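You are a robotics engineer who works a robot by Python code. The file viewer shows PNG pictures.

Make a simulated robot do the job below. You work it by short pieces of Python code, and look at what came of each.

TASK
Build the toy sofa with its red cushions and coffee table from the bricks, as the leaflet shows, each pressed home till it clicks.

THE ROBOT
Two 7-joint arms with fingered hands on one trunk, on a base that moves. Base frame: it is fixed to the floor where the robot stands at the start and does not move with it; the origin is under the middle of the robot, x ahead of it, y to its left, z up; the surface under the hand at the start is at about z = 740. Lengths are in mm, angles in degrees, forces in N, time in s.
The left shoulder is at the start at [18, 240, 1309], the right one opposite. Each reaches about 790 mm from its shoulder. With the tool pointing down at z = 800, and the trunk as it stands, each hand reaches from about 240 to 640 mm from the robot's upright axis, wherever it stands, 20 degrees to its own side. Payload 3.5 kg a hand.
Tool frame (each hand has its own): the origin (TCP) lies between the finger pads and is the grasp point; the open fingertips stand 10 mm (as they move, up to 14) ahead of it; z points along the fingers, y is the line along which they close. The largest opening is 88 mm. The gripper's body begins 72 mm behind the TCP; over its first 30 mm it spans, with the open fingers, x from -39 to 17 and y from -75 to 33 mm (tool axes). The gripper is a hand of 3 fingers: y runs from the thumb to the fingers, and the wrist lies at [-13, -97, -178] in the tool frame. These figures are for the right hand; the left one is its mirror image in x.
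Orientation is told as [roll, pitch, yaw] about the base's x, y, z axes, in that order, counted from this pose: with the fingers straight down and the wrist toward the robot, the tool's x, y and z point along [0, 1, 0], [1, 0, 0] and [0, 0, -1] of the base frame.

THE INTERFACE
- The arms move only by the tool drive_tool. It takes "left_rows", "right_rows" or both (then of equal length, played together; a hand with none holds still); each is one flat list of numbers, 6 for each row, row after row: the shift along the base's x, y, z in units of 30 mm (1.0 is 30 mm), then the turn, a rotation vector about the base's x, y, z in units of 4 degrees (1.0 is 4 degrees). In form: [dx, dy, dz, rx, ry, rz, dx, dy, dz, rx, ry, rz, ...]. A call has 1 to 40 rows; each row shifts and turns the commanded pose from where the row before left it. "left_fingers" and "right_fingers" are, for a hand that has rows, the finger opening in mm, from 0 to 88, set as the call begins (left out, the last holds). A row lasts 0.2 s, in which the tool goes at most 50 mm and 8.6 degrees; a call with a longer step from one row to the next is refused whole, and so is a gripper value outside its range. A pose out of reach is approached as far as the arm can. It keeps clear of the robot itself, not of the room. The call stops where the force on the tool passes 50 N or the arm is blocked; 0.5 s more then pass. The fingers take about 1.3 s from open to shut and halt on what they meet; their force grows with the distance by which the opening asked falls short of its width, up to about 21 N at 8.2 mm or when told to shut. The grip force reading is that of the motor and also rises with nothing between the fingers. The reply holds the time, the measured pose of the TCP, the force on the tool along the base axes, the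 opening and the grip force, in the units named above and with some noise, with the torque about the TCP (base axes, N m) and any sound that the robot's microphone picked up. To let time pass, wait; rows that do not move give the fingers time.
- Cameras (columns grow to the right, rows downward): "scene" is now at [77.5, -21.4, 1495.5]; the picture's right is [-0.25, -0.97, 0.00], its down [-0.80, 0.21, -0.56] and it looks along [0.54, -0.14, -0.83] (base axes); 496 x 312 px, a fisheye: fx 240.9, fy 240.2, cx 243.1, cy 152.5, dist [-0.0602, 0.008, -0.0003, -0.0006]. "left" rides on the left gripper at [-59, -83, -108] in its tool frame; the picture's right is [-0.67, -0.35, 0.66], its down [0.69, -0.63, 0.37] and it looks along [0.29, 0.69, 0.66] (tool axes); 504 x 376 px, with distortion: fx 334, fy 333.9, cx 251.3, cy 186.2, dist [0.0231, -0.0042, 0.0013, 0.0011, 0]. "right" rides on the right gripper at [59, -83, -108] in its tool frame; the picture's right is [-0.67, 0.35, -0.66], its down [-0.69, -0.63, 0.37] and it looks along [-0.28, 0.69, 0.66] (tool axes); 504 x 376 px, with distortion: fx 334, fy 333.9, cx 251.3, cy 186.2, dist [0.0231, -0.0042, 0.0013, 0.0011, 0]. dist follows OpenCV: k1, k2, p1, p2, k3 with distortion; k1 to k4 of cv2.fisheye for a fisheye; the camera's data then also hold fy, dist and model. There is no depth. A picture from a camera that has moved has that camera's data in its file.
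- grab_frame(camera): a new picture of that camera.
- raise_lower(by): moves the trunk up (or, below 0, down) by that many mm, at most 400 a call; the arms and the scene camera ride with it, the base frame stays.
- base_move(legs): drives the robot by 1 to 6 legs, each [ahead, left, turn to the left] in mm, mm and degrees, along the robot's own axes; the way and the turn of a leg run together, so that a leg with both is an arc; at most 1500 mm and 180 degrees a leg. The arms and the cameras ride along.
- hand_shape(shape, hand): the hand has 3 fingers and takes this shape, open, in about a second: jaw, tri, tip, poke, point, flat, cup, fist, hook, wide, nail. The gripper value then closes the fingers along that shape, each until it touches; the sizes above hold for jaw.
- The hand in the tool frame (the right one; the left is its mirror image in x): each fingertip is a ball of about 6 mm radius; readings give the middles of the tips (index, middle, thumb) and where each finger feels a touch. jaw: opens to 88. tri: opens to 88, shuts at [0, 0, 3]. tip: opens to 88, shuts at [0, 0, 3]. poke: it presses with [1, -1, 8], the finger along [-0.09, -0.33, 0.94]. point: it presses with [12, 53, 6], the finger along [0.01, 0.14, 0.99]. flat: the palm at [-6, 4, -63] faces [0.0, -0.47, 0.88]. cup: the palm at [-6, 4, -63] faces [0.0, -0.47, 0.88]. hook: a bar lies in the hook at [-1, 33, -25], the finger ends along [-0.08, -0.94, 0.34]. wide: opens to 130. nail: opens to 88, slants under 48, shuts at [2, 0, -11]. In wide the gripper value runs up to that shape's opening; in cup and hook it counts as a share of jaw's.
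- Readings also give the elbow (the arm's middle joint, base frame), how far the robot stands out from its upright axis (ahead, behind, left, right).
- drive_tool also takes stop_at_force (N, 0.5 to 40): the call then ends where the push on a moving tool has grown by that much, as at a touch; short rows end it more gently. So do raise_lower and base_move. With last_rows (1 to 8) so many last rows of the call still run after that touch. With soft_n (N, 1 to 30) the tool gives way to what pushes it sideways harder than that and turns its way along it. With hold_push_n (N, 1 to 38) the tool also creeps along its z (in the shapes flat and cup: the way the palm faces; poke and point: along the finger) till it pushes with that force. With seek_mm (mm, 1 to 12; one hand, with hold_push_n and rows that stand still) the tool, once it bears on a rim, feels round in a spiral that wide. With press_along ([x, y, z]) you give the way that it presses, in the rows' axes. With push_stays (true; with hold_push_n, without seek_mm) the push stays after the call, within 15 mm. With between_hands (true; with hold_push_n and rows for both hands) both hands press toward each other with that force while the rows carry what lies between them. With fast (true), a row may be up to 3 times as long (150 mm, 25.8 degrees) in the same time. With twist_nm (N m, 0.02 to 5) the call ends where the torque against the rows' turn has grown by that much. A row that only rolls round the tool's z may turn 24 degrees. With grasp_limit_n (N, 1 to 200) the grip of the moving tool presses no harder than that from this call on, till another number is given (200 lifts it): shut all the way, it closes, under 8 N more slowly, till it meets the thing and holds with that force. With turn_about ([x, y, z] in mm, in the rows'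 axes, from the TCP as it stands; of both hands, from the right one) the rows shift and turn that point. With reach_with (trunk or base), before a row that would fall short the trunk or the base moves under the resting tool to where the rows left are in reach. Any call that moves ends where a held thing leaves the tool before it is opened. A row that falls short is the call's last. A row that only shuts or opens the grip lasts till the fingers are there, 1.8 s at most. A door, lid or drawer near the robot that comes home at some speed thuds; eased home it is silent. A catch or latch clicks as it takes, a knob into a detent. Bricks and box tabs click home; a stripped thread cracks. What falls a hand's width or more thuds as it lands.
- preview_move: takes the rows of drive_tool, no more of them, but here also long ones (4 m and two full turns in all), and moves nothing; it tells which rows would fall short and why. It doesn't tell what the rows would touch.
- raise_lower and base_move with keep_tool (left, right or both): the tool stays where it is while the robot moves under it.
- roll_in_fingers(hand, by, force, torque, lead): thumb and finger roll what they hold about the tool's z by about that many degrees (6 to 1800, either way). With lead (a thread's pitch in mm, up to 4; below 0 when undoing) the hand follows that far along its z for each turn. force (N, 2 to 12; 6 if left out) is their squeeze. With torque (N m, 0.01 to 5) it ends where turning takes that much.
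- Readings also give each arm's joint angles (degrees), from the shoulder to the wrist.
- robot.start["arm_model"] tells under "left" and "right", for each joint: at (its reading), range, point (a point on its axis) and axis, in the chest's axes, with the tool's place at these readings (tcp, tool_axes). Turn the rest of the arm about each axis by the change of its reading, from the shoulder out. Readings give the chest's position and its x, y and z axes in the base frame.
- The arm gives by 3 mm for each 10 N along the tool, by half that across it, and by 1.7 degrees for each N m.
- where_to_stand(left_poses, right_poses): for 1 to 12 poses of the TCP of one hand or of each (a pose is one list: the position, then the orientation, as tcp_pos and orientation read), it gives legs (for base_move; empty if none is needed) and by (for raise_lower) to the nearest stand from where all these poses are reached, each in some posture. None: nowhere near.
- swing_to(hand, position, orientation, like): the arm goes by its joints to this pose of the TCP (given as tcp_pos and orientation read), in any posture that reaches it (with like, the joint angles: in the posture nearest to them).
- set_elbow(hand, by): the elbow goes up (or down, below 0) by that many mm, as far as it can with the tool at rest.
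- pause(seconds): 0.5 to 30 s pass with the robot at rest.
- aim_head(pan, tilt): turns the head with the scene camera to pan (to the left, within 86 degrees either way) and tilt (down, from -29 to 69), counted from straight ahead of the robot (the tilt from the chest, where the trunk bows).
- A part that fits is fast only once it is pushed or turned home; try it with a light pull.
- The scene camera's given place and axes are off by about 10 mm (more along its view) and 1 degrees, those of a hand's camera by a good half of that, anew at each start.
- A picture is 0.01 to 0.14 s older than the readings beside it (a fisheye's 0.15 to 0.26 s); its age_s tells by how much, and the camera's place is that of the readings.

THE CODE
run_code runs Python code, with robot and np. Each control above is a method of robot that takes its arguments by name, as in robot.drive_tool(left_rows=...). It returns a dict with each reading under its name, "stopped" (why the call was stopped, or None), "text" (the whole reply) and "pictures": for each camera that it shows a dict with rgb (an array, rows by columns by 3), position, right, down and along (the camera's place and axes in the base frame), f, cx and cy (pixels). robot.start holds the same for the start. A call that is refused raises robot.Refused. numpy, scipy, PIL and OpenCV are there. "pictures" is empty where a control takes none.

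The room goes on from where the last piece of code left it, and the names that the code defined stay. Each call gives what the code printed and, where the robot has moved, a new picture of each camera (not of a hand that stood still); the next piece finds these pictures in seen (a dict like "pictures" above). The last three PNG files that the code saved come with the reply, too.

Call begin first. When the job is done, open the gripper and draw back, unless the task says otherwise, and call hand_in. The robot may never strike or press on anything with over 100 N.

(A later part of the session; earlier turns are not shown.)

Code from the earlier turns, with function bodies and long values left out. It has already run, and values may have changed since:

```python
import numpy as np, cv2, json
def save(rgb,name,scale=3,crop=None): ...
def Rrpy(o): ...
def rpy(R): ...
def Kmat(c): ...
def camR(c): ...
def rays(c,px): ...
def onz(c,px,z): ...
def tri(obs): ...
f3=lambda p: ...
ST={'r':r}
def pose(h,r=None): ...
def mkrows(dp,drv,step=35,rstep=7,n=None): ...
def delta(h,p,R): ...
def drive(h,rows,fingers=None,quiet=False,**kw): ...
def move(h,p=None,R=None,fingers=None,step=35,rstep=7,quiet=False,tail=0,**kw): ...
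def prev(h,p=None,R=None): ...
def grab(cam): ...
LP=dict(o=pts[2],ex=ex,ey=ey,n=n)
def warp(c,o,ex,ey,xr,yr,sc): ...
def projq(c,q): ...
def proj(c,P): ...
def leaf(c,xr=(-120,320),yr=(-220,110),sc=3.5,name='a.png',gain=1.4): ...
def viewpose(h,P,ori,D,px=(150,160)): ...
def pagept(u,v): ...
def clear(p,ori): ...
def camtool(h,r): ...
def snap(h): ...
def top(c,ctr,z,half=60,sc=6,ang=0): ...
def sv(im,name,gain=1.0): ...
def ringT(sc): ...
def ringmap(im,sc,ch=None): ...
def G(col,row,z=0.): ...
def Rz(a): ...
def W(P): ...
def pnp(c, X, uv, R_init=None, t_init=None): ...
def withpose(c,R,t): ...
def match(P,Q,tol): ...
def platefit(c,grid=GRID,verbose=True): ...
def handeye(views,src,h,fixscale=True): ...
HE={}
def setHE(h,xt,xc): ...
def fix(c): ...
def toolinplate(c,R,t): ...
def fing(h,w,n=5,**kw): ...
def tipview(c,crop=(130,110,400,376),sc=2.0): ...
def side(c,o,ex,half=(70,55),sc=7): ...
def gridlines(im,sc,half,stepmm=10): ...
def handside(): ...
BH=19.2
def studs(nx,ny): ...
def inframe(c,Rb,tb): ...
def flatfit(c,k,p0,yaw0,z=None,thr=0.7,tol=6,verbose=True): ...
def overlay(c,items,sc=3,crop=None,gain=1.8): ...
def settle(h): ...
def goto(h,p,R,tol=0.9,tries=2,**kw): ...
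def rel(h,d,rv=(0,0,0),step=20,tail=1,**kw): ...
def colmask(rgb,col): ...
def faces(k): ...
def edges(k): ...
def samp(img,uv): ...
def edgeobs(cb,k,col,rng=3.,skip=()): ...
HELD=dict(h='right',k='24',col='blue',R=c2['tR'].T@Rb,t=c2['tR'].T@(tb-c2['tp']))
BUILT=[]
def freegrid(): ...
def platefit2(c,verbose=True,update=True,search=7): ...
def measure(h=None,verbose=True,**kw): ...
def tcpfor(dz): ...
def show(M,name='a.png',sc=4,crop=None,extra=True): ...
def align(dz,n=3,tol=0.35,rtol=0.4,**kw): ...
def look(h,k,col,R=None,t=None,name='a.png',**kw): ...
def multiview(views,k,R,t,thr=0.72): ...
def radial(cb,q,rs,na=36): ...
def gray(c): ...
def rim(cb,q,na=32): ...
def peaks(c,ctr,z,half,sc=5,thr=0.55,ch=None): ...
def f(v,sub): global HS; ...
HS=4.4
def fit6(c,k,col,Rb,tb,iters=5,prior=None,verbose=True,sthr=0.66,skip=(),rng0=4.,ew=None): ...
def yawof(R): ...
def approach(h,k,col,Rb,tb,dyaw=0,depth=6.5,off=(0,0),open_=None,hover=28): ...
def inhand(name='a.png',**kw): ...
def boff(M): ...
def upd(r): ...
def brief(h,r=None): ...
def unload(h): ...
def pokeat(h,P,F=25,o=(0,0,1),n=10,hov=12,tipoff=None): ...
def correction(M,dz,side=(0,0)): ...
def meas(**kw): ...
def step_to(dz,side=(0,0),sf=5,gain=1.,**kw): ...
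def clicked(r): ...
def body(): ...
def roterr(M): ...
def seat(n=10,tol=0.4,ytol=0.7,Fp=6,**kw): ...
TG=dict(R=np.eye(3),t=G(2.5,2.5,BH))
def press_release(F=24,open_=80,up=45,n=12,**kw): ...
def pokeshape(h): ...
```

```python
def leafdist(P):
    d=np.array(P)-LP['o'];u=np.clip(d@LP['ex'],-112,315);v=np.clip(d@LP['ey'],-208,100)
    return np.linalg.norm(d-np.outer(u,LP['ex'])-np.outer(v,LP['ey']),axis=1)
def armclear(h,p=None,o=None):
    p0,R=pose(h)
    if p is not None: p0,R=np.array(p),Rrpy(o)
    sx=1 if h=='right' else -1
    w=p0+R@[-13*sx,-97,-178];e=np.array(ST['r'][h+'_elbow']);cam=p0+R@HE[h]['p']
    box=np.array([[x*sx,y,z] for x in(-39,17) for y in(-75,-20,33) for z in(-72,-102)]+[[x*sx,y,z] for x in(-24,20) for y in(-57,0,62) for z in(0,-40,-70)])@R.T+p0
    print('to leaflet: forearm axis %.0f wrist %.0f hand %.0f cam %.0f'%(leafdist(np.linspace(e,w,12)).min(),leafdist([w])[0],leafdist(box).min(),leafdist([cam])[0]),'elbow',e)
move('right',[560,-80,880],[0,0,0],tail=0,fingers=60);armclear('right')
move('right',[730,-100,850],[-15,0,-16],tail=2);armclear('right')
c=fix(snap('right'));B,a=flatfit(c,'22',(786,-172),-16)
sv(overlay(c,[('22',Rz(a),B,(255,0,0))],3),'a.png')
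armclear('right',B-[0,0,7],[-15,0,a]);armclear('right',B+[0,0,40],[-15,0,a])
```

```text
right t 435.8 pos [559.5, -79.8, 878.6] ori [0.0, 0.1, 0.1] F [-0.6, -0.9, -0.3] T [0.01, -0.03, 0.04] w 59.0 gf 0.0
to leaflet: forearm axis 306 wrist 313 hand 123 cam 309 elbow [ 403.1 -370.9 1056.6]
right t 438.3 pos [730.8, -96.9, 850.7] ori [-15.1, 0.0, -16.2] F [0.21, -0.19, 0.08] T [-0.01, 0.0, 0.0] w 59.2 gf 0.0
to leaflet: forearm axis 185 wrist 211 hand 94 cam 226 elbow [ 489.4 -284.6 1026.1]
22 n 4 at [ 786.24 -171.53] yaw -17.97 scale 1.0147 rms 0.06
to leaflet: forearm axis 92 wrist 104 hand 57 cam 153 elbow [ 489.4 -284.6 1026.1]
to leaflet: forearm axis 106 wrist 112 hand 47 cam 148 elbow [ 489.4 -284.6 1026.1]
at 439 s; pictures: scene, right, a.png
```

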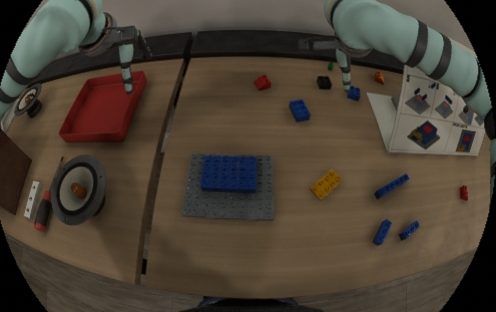

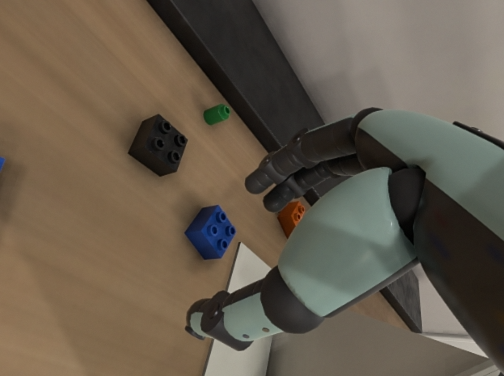

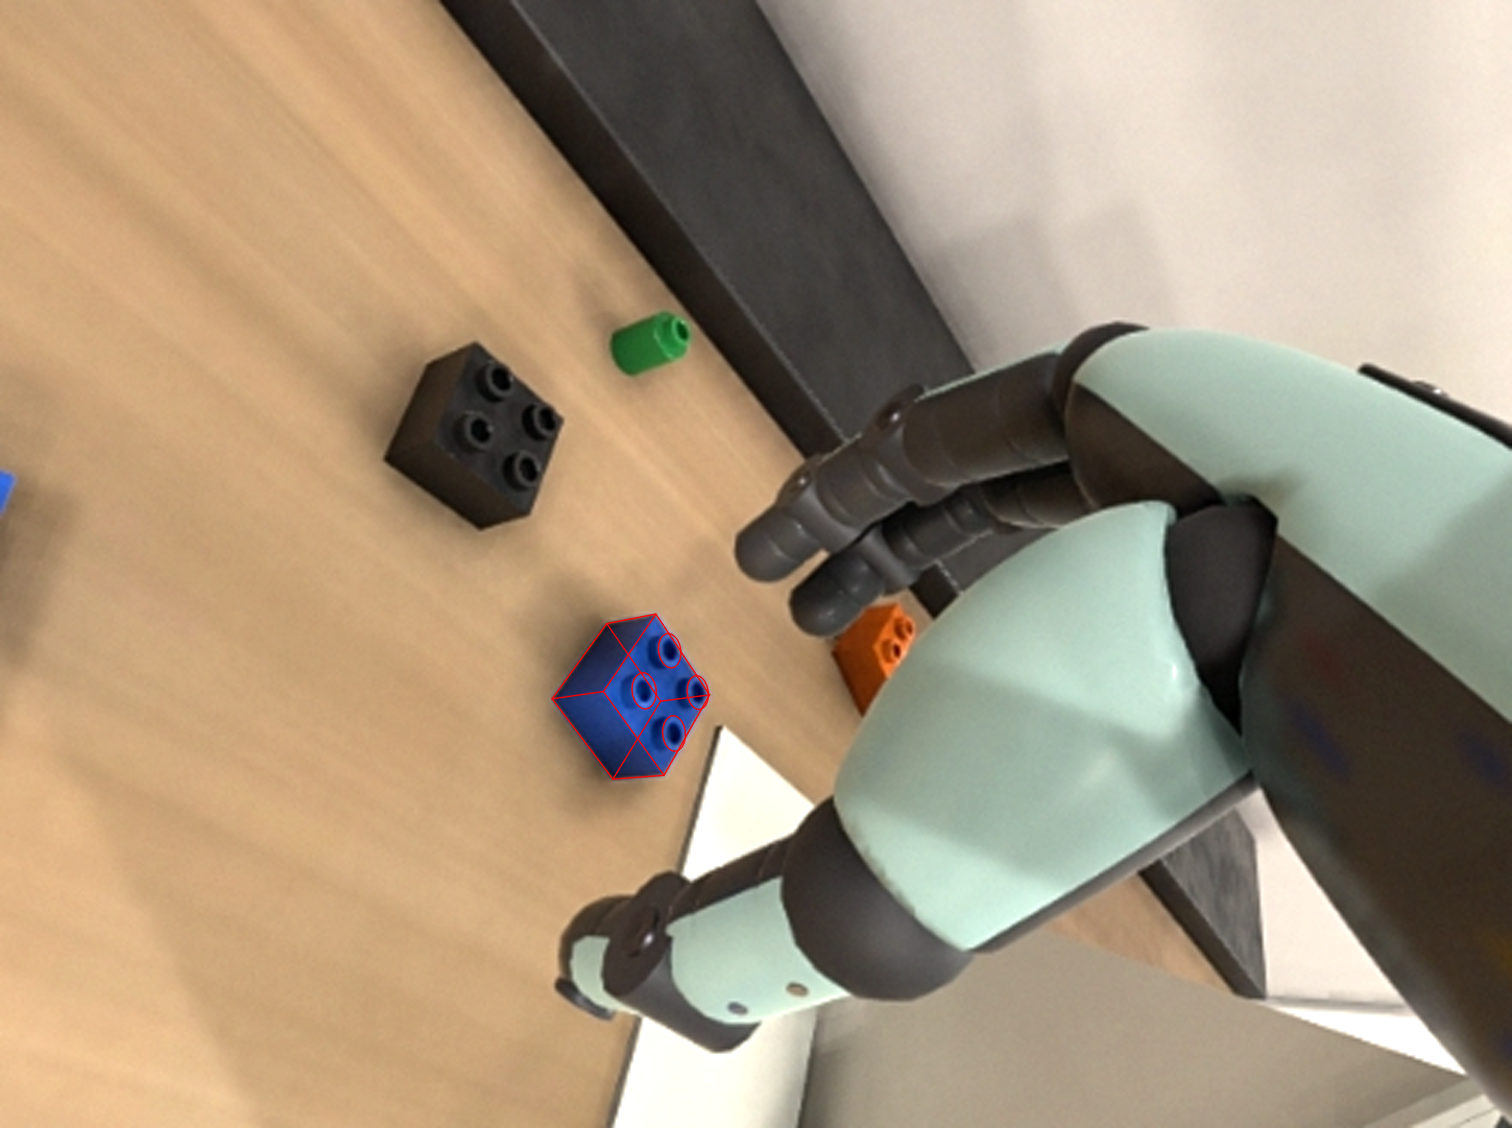

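```python
def approach(h,k,col,Rb,tb,dyaw=0,depth=6.5,off=(0,0),open_=None,hover=28,roll=0,pitch=0,**kw):
    def tgt(): return tb+Rb@np.array([off[0],off[1],0])-[0,0,depth],[roll,pitch,yawof(Rb)+dyaw]
    p,o=tgt();r=move(h,p+[0,0,hover+12],o,fingers=open_,tail=2,quiet=True,stop_at_force=6)
    assert not r['stopped'] and 'out of reach' not in r['text']
    for dz in(hover-10,0,0):
        c=fix(snap(h));Rb,tb=fit6(c,k,col,Rz(yawof(Rb)),tb,prior=0.5,**kw)
        p,o=tgt();dp,drv=delta(h,p+[0,0,dz],o)
        assert np.linalg.norm(dp[:2])<8
        if dz==0 and np.linalg.norm(dp)<0.8: break
        r=drive(h,mkrows(dp,drv,step=8)+[0]*6,stop_at_force=4,quiet=True)
        if r['stopped']: brief(h);break
    c=fix(snap(h));Rb,tb=fit6(c,k,col,Rz(yawof(Rb)),tb,prior=0.5,**kw)
    HELD.update(h=h,k=k,col=col,R=c['tR'].T@Rb,t=c['tR'].T@(tb-c['tp']));print('in tool',HELD['t'])
    return c,Rb,tb
c,Rb,tb=approach('right','22','blue',Rz(a),B,roll=-12,open_=54,depth=7);armclear('right')
fing('right',0,8);brief('right')
rel('right',(0,0,35),step=10,quiet=True);rel('right',(-50,70,30),step=20)
inhand();body()
```

```text
fit 22 studs 4 edge pts 125 at [ 785.41 -171.91  762.29] rpy [ -0.04  -0.19 -17.95]
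fit 22 studs 4 edge pts 111 at [ 785.91 -172.84  761.79] rpy [ -0.1    0.05 -17.99]
fit 22 studs 4 edge pts 90 at [ 787.07 -172.21  762.02] rpy [ -0.24   0.05 -17.96]
fit 22 studs 4 edge pts 90 at [ 787.01 -172.36  761.98] rpy [ -0.2    0.06 -17.93]
in tool [-1.64 -0.45 -7.19]
to leaflet: forearm axis 83 wrist 96 hand 52 cam 147 elbow [ 478.9 -304.1  965.6]
right t 451.2 pos [787.5, -172.3, 754.6] ori [-12.0, -0.2, -18.0] F [-0.01, -0.17, 0.08] T [0.03, 0.01, 0.05] w 23.0 gf 21.2
right t 454.0 pos [735.7, -101.4, 822.0] ori [-11.7, 0.1, -17.9] F [-0.1, -0.1, -0.2] T [0.02, 0.03, -0.03] w 22.5 gf 21.0
fit 22 studs 3 edge pts 81 at [ 734.32 -100.94  829.64] rpy [ -0.47   0.57 -17.24]
in tool [-1.38 -1.63 -7.51] tips [[7.3, 16.9, 3.3], [-5.6, 18.4, 2.9], [0.3, -21.0, 1.7]] touch [[7.7, 13.2, 2.4], [-5.7, 14.5, 3.3], [0.0, -17.0, 2.7]]
base [91.3, 102.5, -0.2] chest [175.0, 102.5, 983.7] pitch 21.3 elbows [441.4, 554.4, 1016.7] [488.0, -291.0, 1003.3] [-79.0, 376.0] None
at 454 s; pictures: scene, right, a.png
```

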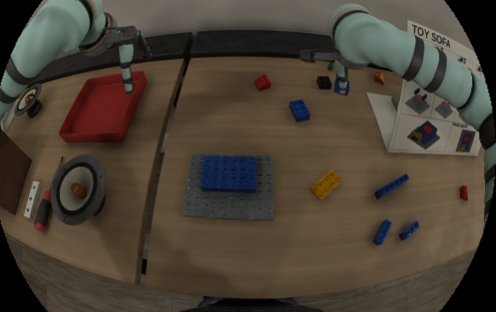

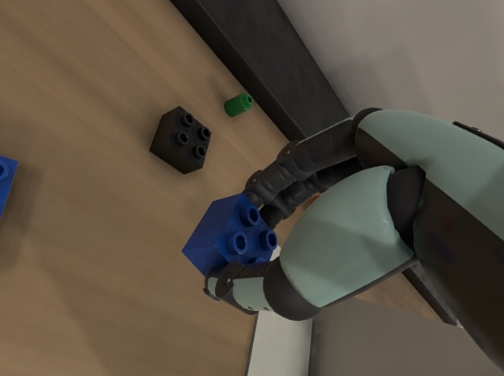

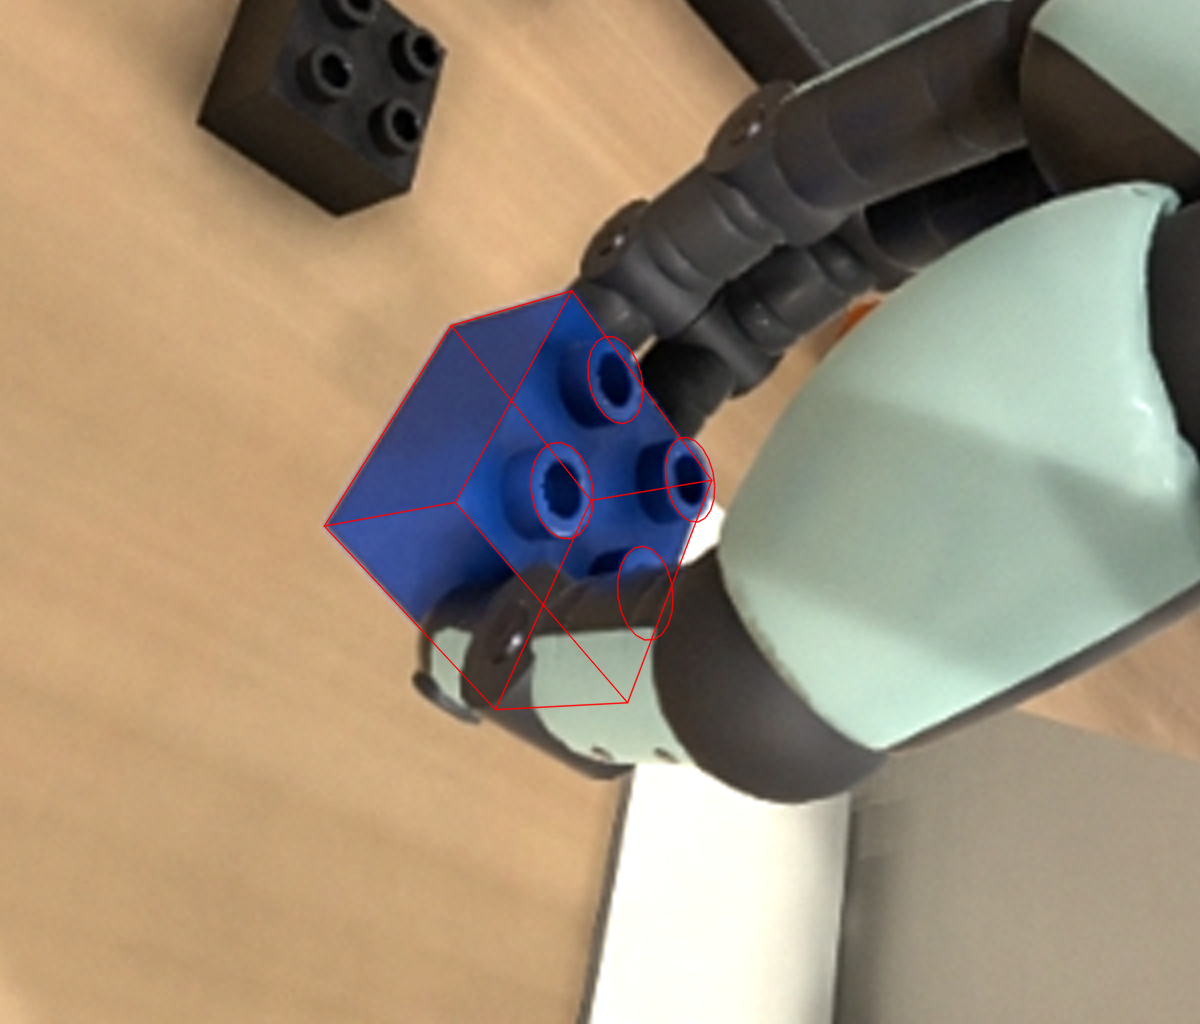

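```python
TG=dict(R=Rz(90),t=G(6.5,5.5,BH))
move('right',[620,20,830],[-12,0,35],quiet=True);armclear('right')
p,R=tcpfor(48);r=prev('right',p,R)
if 'every row' in r['text']:
    goto('right',p,R);brief('right');body();print([l for l in ST['r']['text'].split('\n') if 'allow' in l])
    M=measure();show(M)
```

```text
to leaflet: forearm axis 225 wrist 286 hand 189 cam 305 elbow [ 486.  -301.7  987.6]
every row is in reach
right fingertips at the last pose, as now bent (base frame): [[503.0, 126.0, 803.0], [516.0, 126.0, 806.0], [508.0, 88.0, 805.0]]
right t 460.8 pos [509.0, 110.0, 805.8] ori [-11.0, -0.5, 87.4] F [0.0, -0.4, 0.1] T [-0.01, 0.03, 0.0] w 22.4 gf 20.6
base [91.3, 102.5, -0.2] chest [174.7, 102.8, 983.7] pitch 21.3 elbows [441.4, 554.4, 1016.7] [497.9, -273.8, 939.4] [-79.0, 376.0] None
["right joints allow a turn about the tool's z of: [80.0, -270.0]"]
plate n 35 rms 0.07 at [542.67 138.29 749.67] rpy [-0.23  0.   -2.16]
 held: studs 3 edges 69 in tool [-1.12 -1.72 -7.41] | off target [-0.92  0.32 44.37] rot [ 0.32 -0.28 -1.23]
at 461 s; pictures: scene, right, a.png
```

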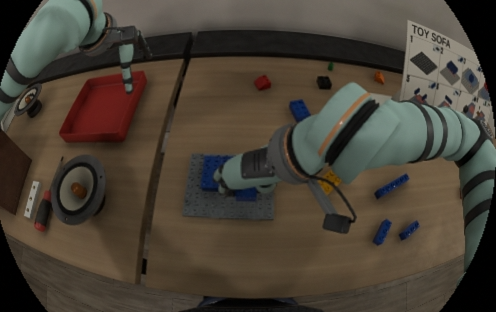

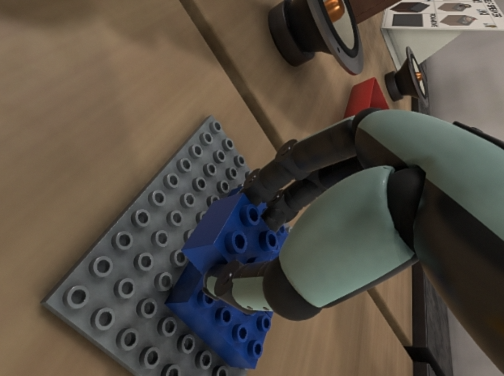

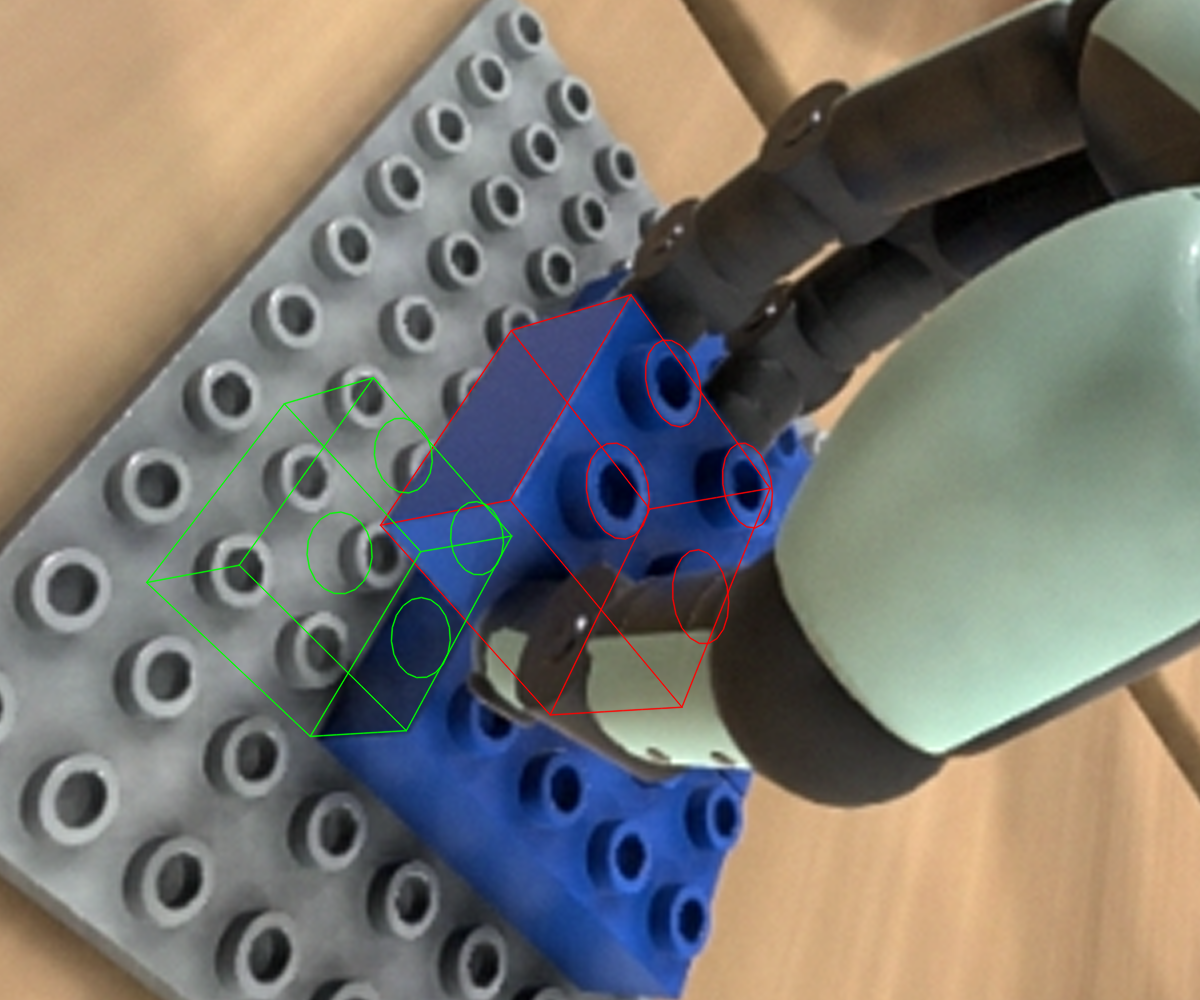

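```python
step_to(28,(-3,0));step_to(7,(-2.5,0));body()
ok=seat(ytol=1.2,Fp=5);print(ok);show(ST['M'])
```

```text
n32 s3 e79 bottom [-0.88 -0.76 28.2 ] rot [-0.31  0.15  1.07] tool [-2.25 -1.6  -7.51] F [0.14, -0.18, 0.17] plate [543.14 137.99] -2.21
  n24 s3 e83 bottom [-2.32  1.21  7.19] rot [0.21 0.55 0.14] tool [-2.37 -1.48 -7.34] F [0.1, -0.02, -0.31] plate [543.29 138.49] -2.23
base [91.3, 102.5, -0.2] chest [174.6, 102.7, 983.8] pitch 21.3 elbows [441.4, 554.4, 1016.7] [490.1, -271.9, 910.9] [-79.0, 376.0] None
  n26 s2 e82 bottom [-1.14  0.39  4.93] rot [0.21 0.04 0.04] tool [-2.28 -1.64 -7.56] F [-0.14, 0.48, -0.14] plate [543.2  138.68] -2.21
  n26 s2 e82 bottom [ 0.11 -0.52  4.52] rot [-0.13 -0.35  0.05] tool [-2.25 -1.71 -7.63] F [0.3, -0.18, -0.12] plate [543.06 136.98] -2.23
  n26 s3 e83 bottom [-0.01 -0.12  4.89] rot [-0.28  0.03  0.08] tool [-2.3  -1.62 -7.5 ] F [0.05, 0.13, 0.03] plate [544.49 137.59] -2.32
  n24 s3 e82 bottom [ 0.1  -0.45  3.74] rot [ 0.6  -0.31 -0.09] tool [-2.39 -2.09 -7.9 ] F [0.64, -0.98, 4.32] plate [544.12 139.83] -2.24
True
at 470 s; pictures: scene, right, a.png
```

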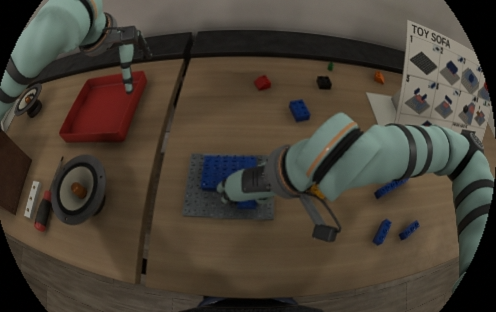

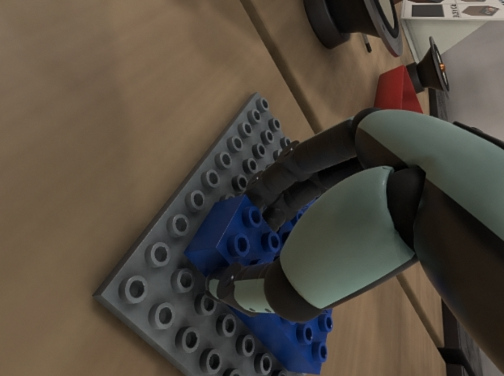

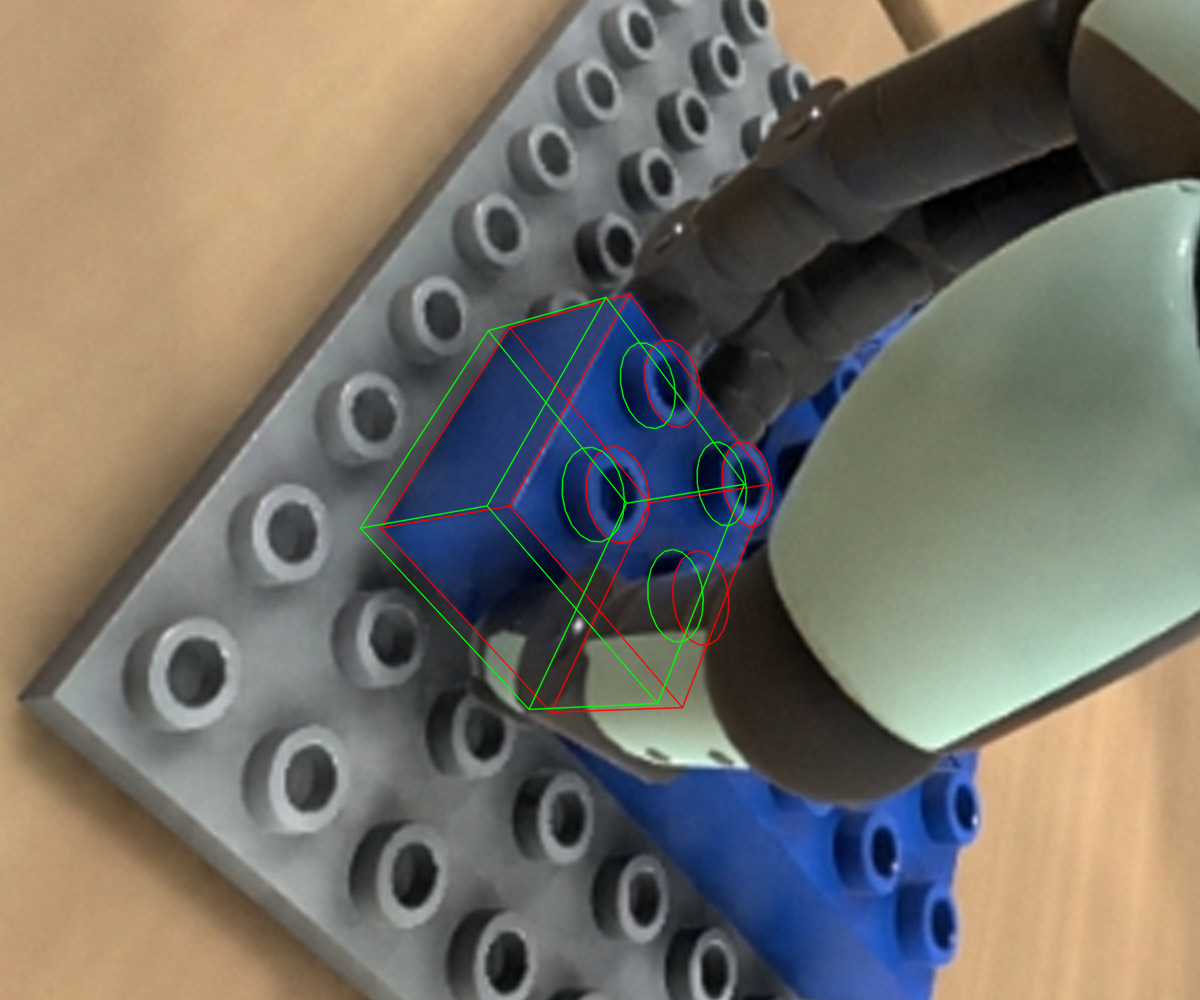

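```python
r=drive('right',[0]*6*10,hold_push_n=18,press_along=[0,0,-1]);M=meas();show(M)
```

```text
right t 472.2 pos [508.6, 109.8, 763.6] ori [-11.5, -0.1, 87.5] F [0.85, -0.06, 15.97] T [0.02, -0.02, -0.01] w 24.0 gf 21.5
  n23 s3 e78 bottom [ 0.07 -0.34  3.73] rot [ 0.98 -0.11 -0.02] tool [-2.85 -2.33 -9.25] F [-0.85, 0.18, 17.31] plate [542.66 138.76] -2.16
at 473 s; pictures: scene, a.png
```

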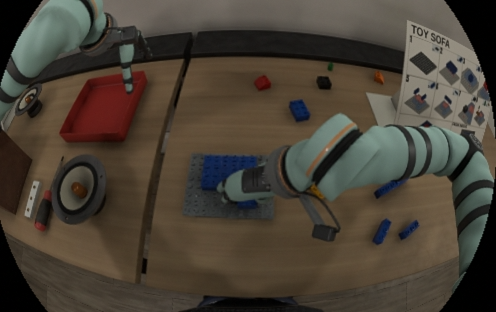

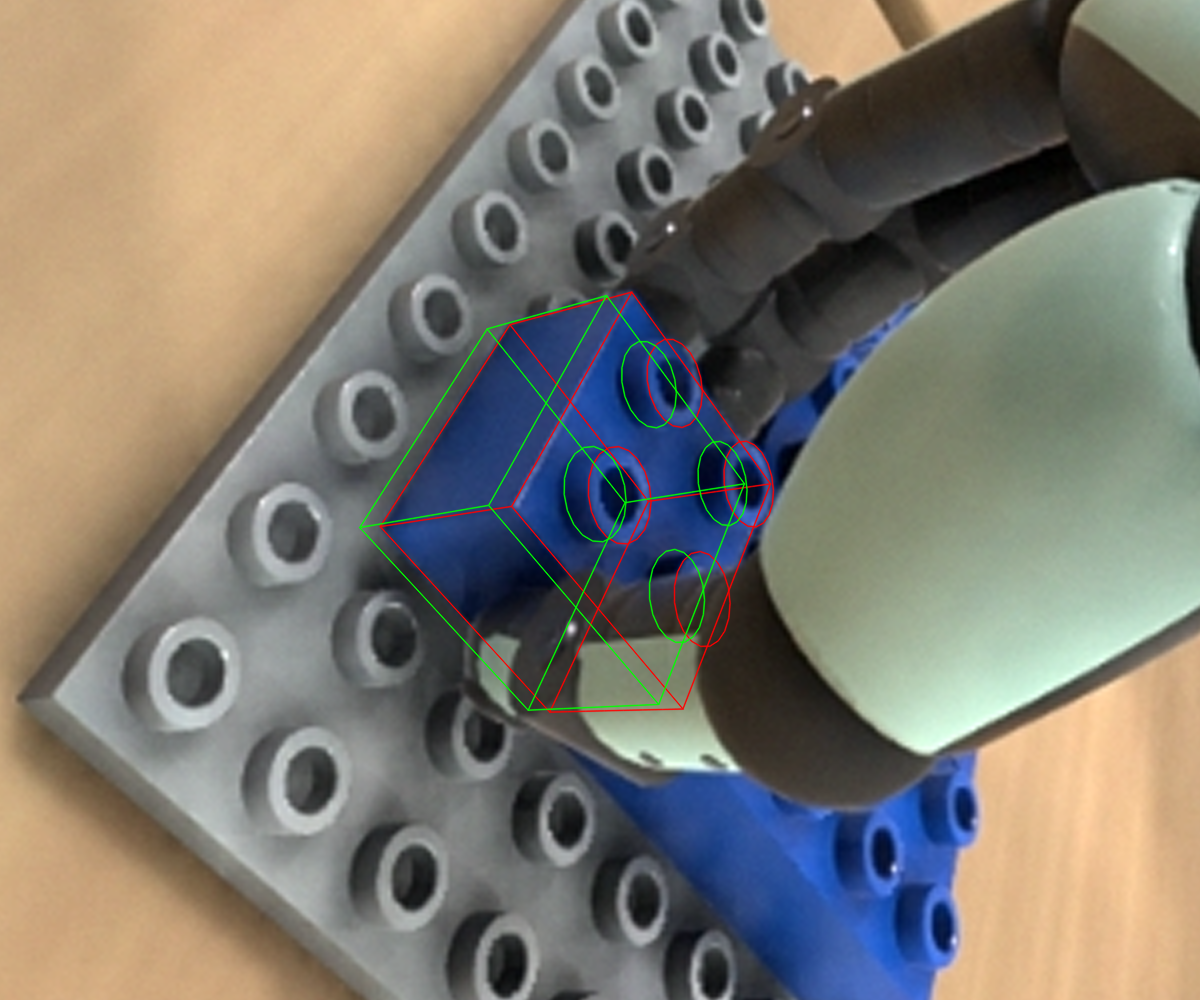

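```python
rel('right',(0,0,4.5),quiet=True);M=meas()
rel('right',(-0.2,0.6,0),quiet=True);M=meas()
drive('right',[0]*6*6,hold_push_n=6,quiet=True,press_along=[0,0,-1]);M=meas();show(M)
```

```text
n26 s3 e77 bottom [0.52 0.42 2.69] rot [ 0.56  0.77 -0.32] tool [-2.56 -2.13 -8.35] F [-0.14, 0.71, 5.46] plate [542.95 136.62] -2.08
  n26 s3 e79 bottom [0.6  0.58 2.45] rot [ 0.56  0.89 -0.32] tool [-2.7  -2.09 -8.02] F [1.02, -0.71, 3.7] plate [542.88 136.62] -2.04
  n26 s3 e79 bottom [0.56 0.57 2.4 ] rot [ 0.29  0.55 -0.13] tool [-2.72 -2.08 -8.28] F [0.53, -0.61, 5.83] plate [542.92 136.62] -2.03
at 477 s; pictures: scene, a.png
```

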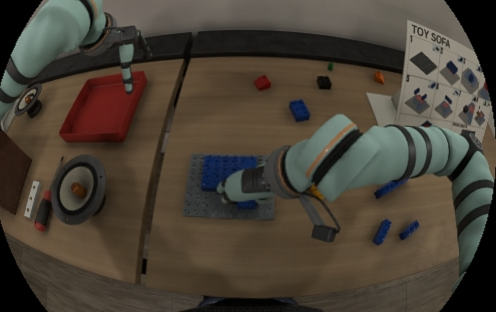

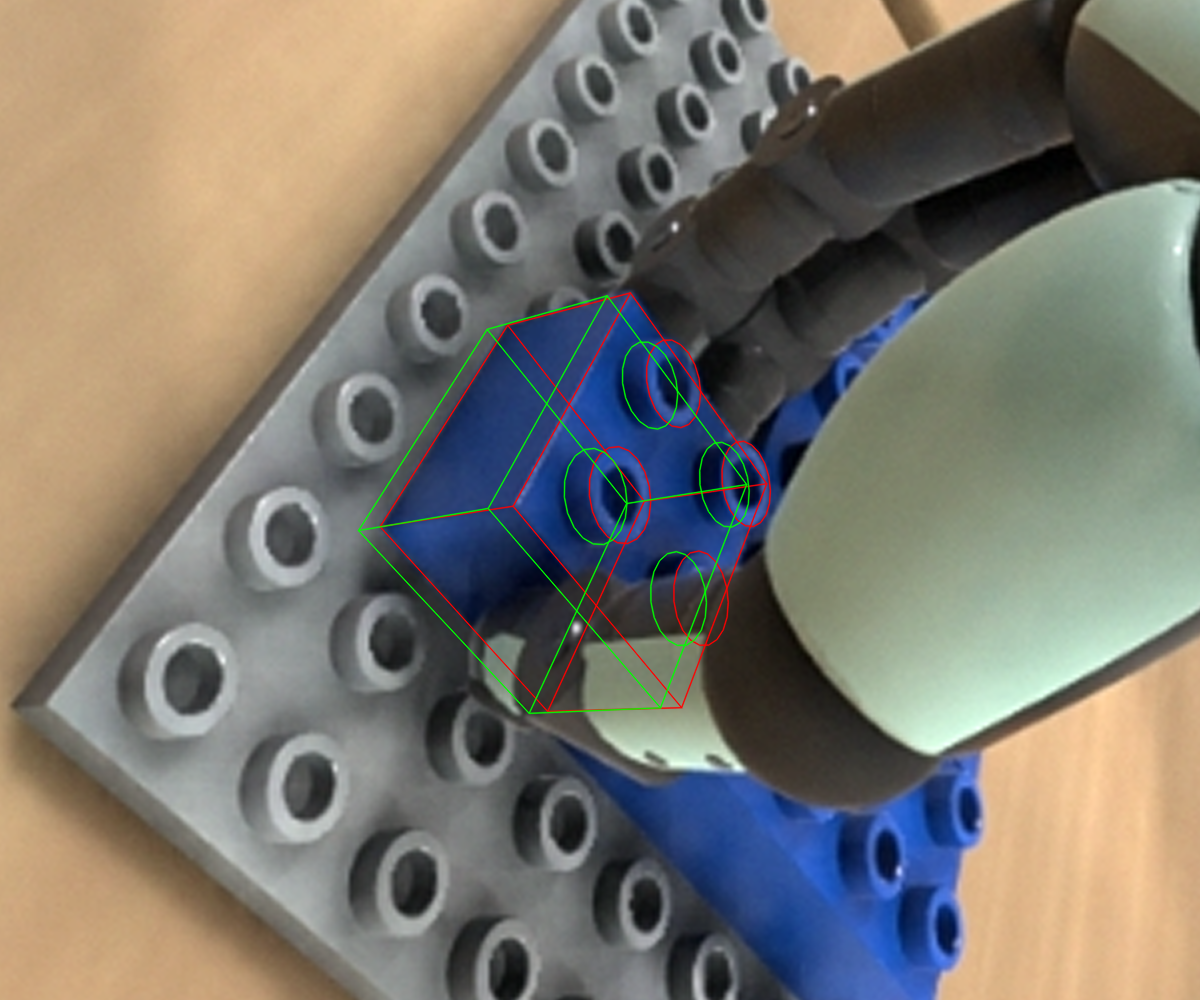

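```python
ck=press_release(F=20,open_=50);body()
```

```text
right t 479.3 pos [510.1, 110.1, 760.2] ori [-11.5, -0.5, 87.5] F [0.82, -1.26, 17.57] T [0.11, 0.05, -0.06] w 24.1 gf 21.2
  n21 s3 e72 bottom [ 0.51  0.69 -0.26] rot [ 1.39 -0.22  0.34] tool [-2.88 -2.95 -8.85] F [-0.47, -2.02, 19.55] plate [543.7  137.74] -2.01
   >> heard: click
right t 482.5 pos [508.7, 108.2, 759.9] ori [-11.4, -0.1, 87.5] F [0.57, 0.63, 1.3] T [0.02, -0.01, -0.04] w 23.7 gf 21.1
   >> heard: pop
right t 486.5 pos [510.2, 109.8, 805.3] ori [-11.4, -0.1, 87.5] F [0.3, -0.4, 0.4] T [0.02, -0.04, -0.01] w 49.8 gf 0.2
plate n 40 rms 0.08 at [543.67 139.04 750.08] rpy [-0.15 -0.05 -2.63]
 brick: studs 4 edges 102 off target [ 0.15 -0.19 -0.  ] rot [ 1.19 -0.3   0.51]
click False
base [91.3, 102.5, -0.2] chest [174.8, 102.6, 984.3] pitch 21.3 elbows [440.5, 553.3, 1019.6] [500.8, -271.4, 945.0] [-80.0, 374.0] None
at 487 s; pictures: scene, right, a.png
```

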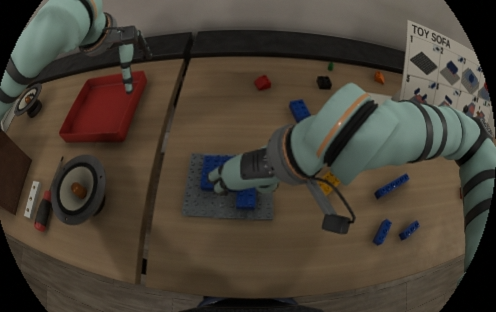

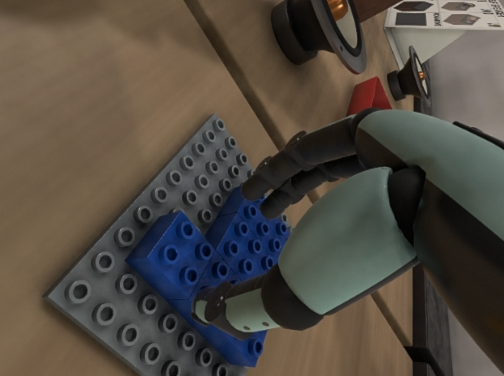

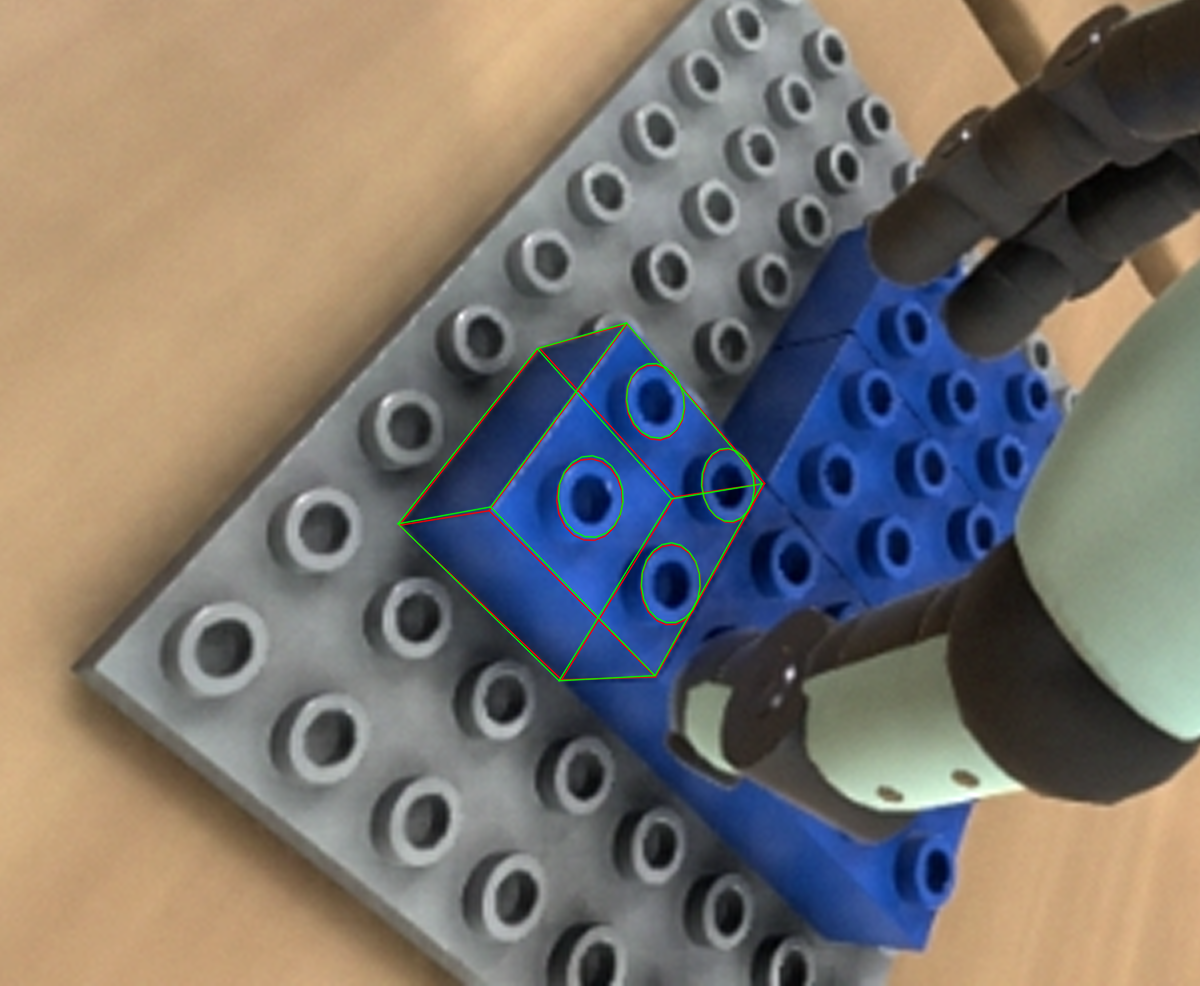

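```python
def poke_home(h,P,F,o,k=None,col=None,shape='tri',n=10,up=40):
    move(h,np.array(P)+[0,0,55],o,quiet=True)
    pokeshape(h)
    r=pokeat(h,P,F=F,o=o,n=n)
    # ease off slowly, then lift
    drive(h,[0]*6*6,hold_push_n=2,press_along=[0,0,-1],quiet=True)
    rel(h,(0,0,up),step=8,quiet=True)
    upd(robot.hand_shape(shape=shape,hand=h))
    if k: return look(h,k,col)
poke_home('right',W(TG['t']+[0,0,-HS]),20,(0,0,55),'22','blue');body()
```

```text
tip [1.8, -1.1, 2.0]
   >> stopped in row 7 (right hand): the force on the tool changed by as much as was asked; the commanded pose now lies on the row's line, as far along as the tool got
right t 496.0 pos [511.8, 107.6, 774.4] ori [0.3, 0.4, 55.2] F [0.4, 1.2, 0.3] T [0.0, -0.04, -0.01] w 0.0 gf 0.0
touch at dz 1.5174163605996682 [[4.2, 3.0, 9.3], None, None]
   >> heard: click
right t 498.5 pos [512.7, 107.4, 774.9] ori [0.3, 0.0, 55.0] F [2.42, 1.9, 18.21] T [0.09, 0.03, -0.01] w 0.0 gf 0.0
[1.6, -0.2, 2.1] [[3.9, 0.8, 7.5], None, None]
plate n 47 rms 0.09 at [543.34 138.33 750.87] rpy [-0.15 -0.05 -2.58]
 brick: studs 4 edges 106 off target [ 0.27  0.06 -0.43] rot [ 0.17 -0.13 -0.  ]
base [91.3, 102.5, -0.2] chest [174.4, 102.1, 984.3] pitch 21.3 elbows [441.1, 552.3, 1019.1] [506.6, -260.8, 963.6] [-80.0, 374.0] None
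at 503 s; pictures: scene, right, a.png
```

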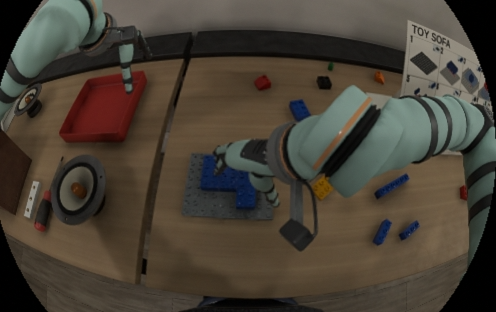

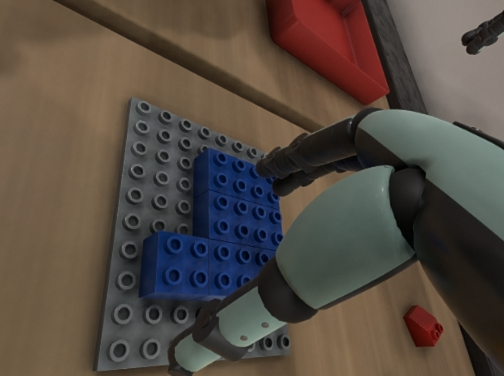

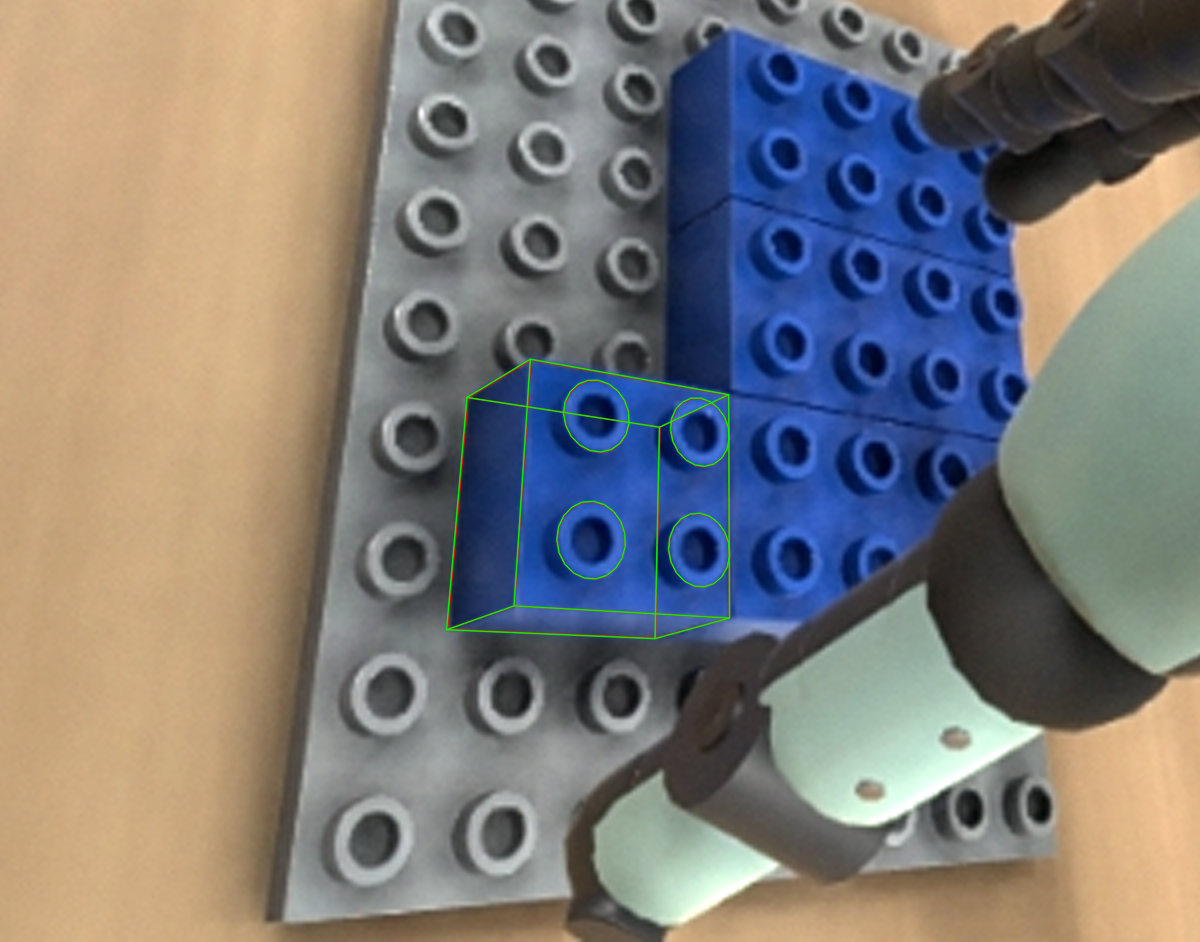

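```python
BUILT.append(('22','blue',TG['R'].copy(),TG['t'].copy()))
move('right',[650,60,840],[0,0,30],quiet=True,fingers=54)
move('right',[800,50,815],[0,0,20],tail=2);body();armclear('right')
c=fix(snap('right'));B,a=flatfit(c,'sl',(810,67),-70);RC1=c
u=proj(c,[B])[0];crop=(u[0]-60,u[1]-45,u[0]+50,u[1]+55)
sv(overlay(c,[('sl',Rz(a),B,(0,255,0))],10,crop),'a.png');sv(overlay(c,[],10,crop),'b.png')
```

```text
right t 506.4 pos [799.3, 49.8, 815.9] ori [-0.2, 0.1, 20.0] F [1.12, -0.06, 0.74] T [0.01, 0.0, 0.04] w 54.4 gf 0.0
base [91.3, 102.5, -0.2] chest [174.8, 102.0, 984.3] pitch 21.3 elbows [441.1, 552.3, 1019.1] [525.8, -214.1, 966.3] [-80.0, 374.0] None
to leaflet: forearm axis 156 wrist 223 hand 202 cam 287 elbow [ 525.8 -214.1  966.3]
sl n 2 at [809.17  65.59] yaw -68.60 scale 1.0092 rms 0.00
at 507 s; pictures: scene, right, a.png, b.png
```

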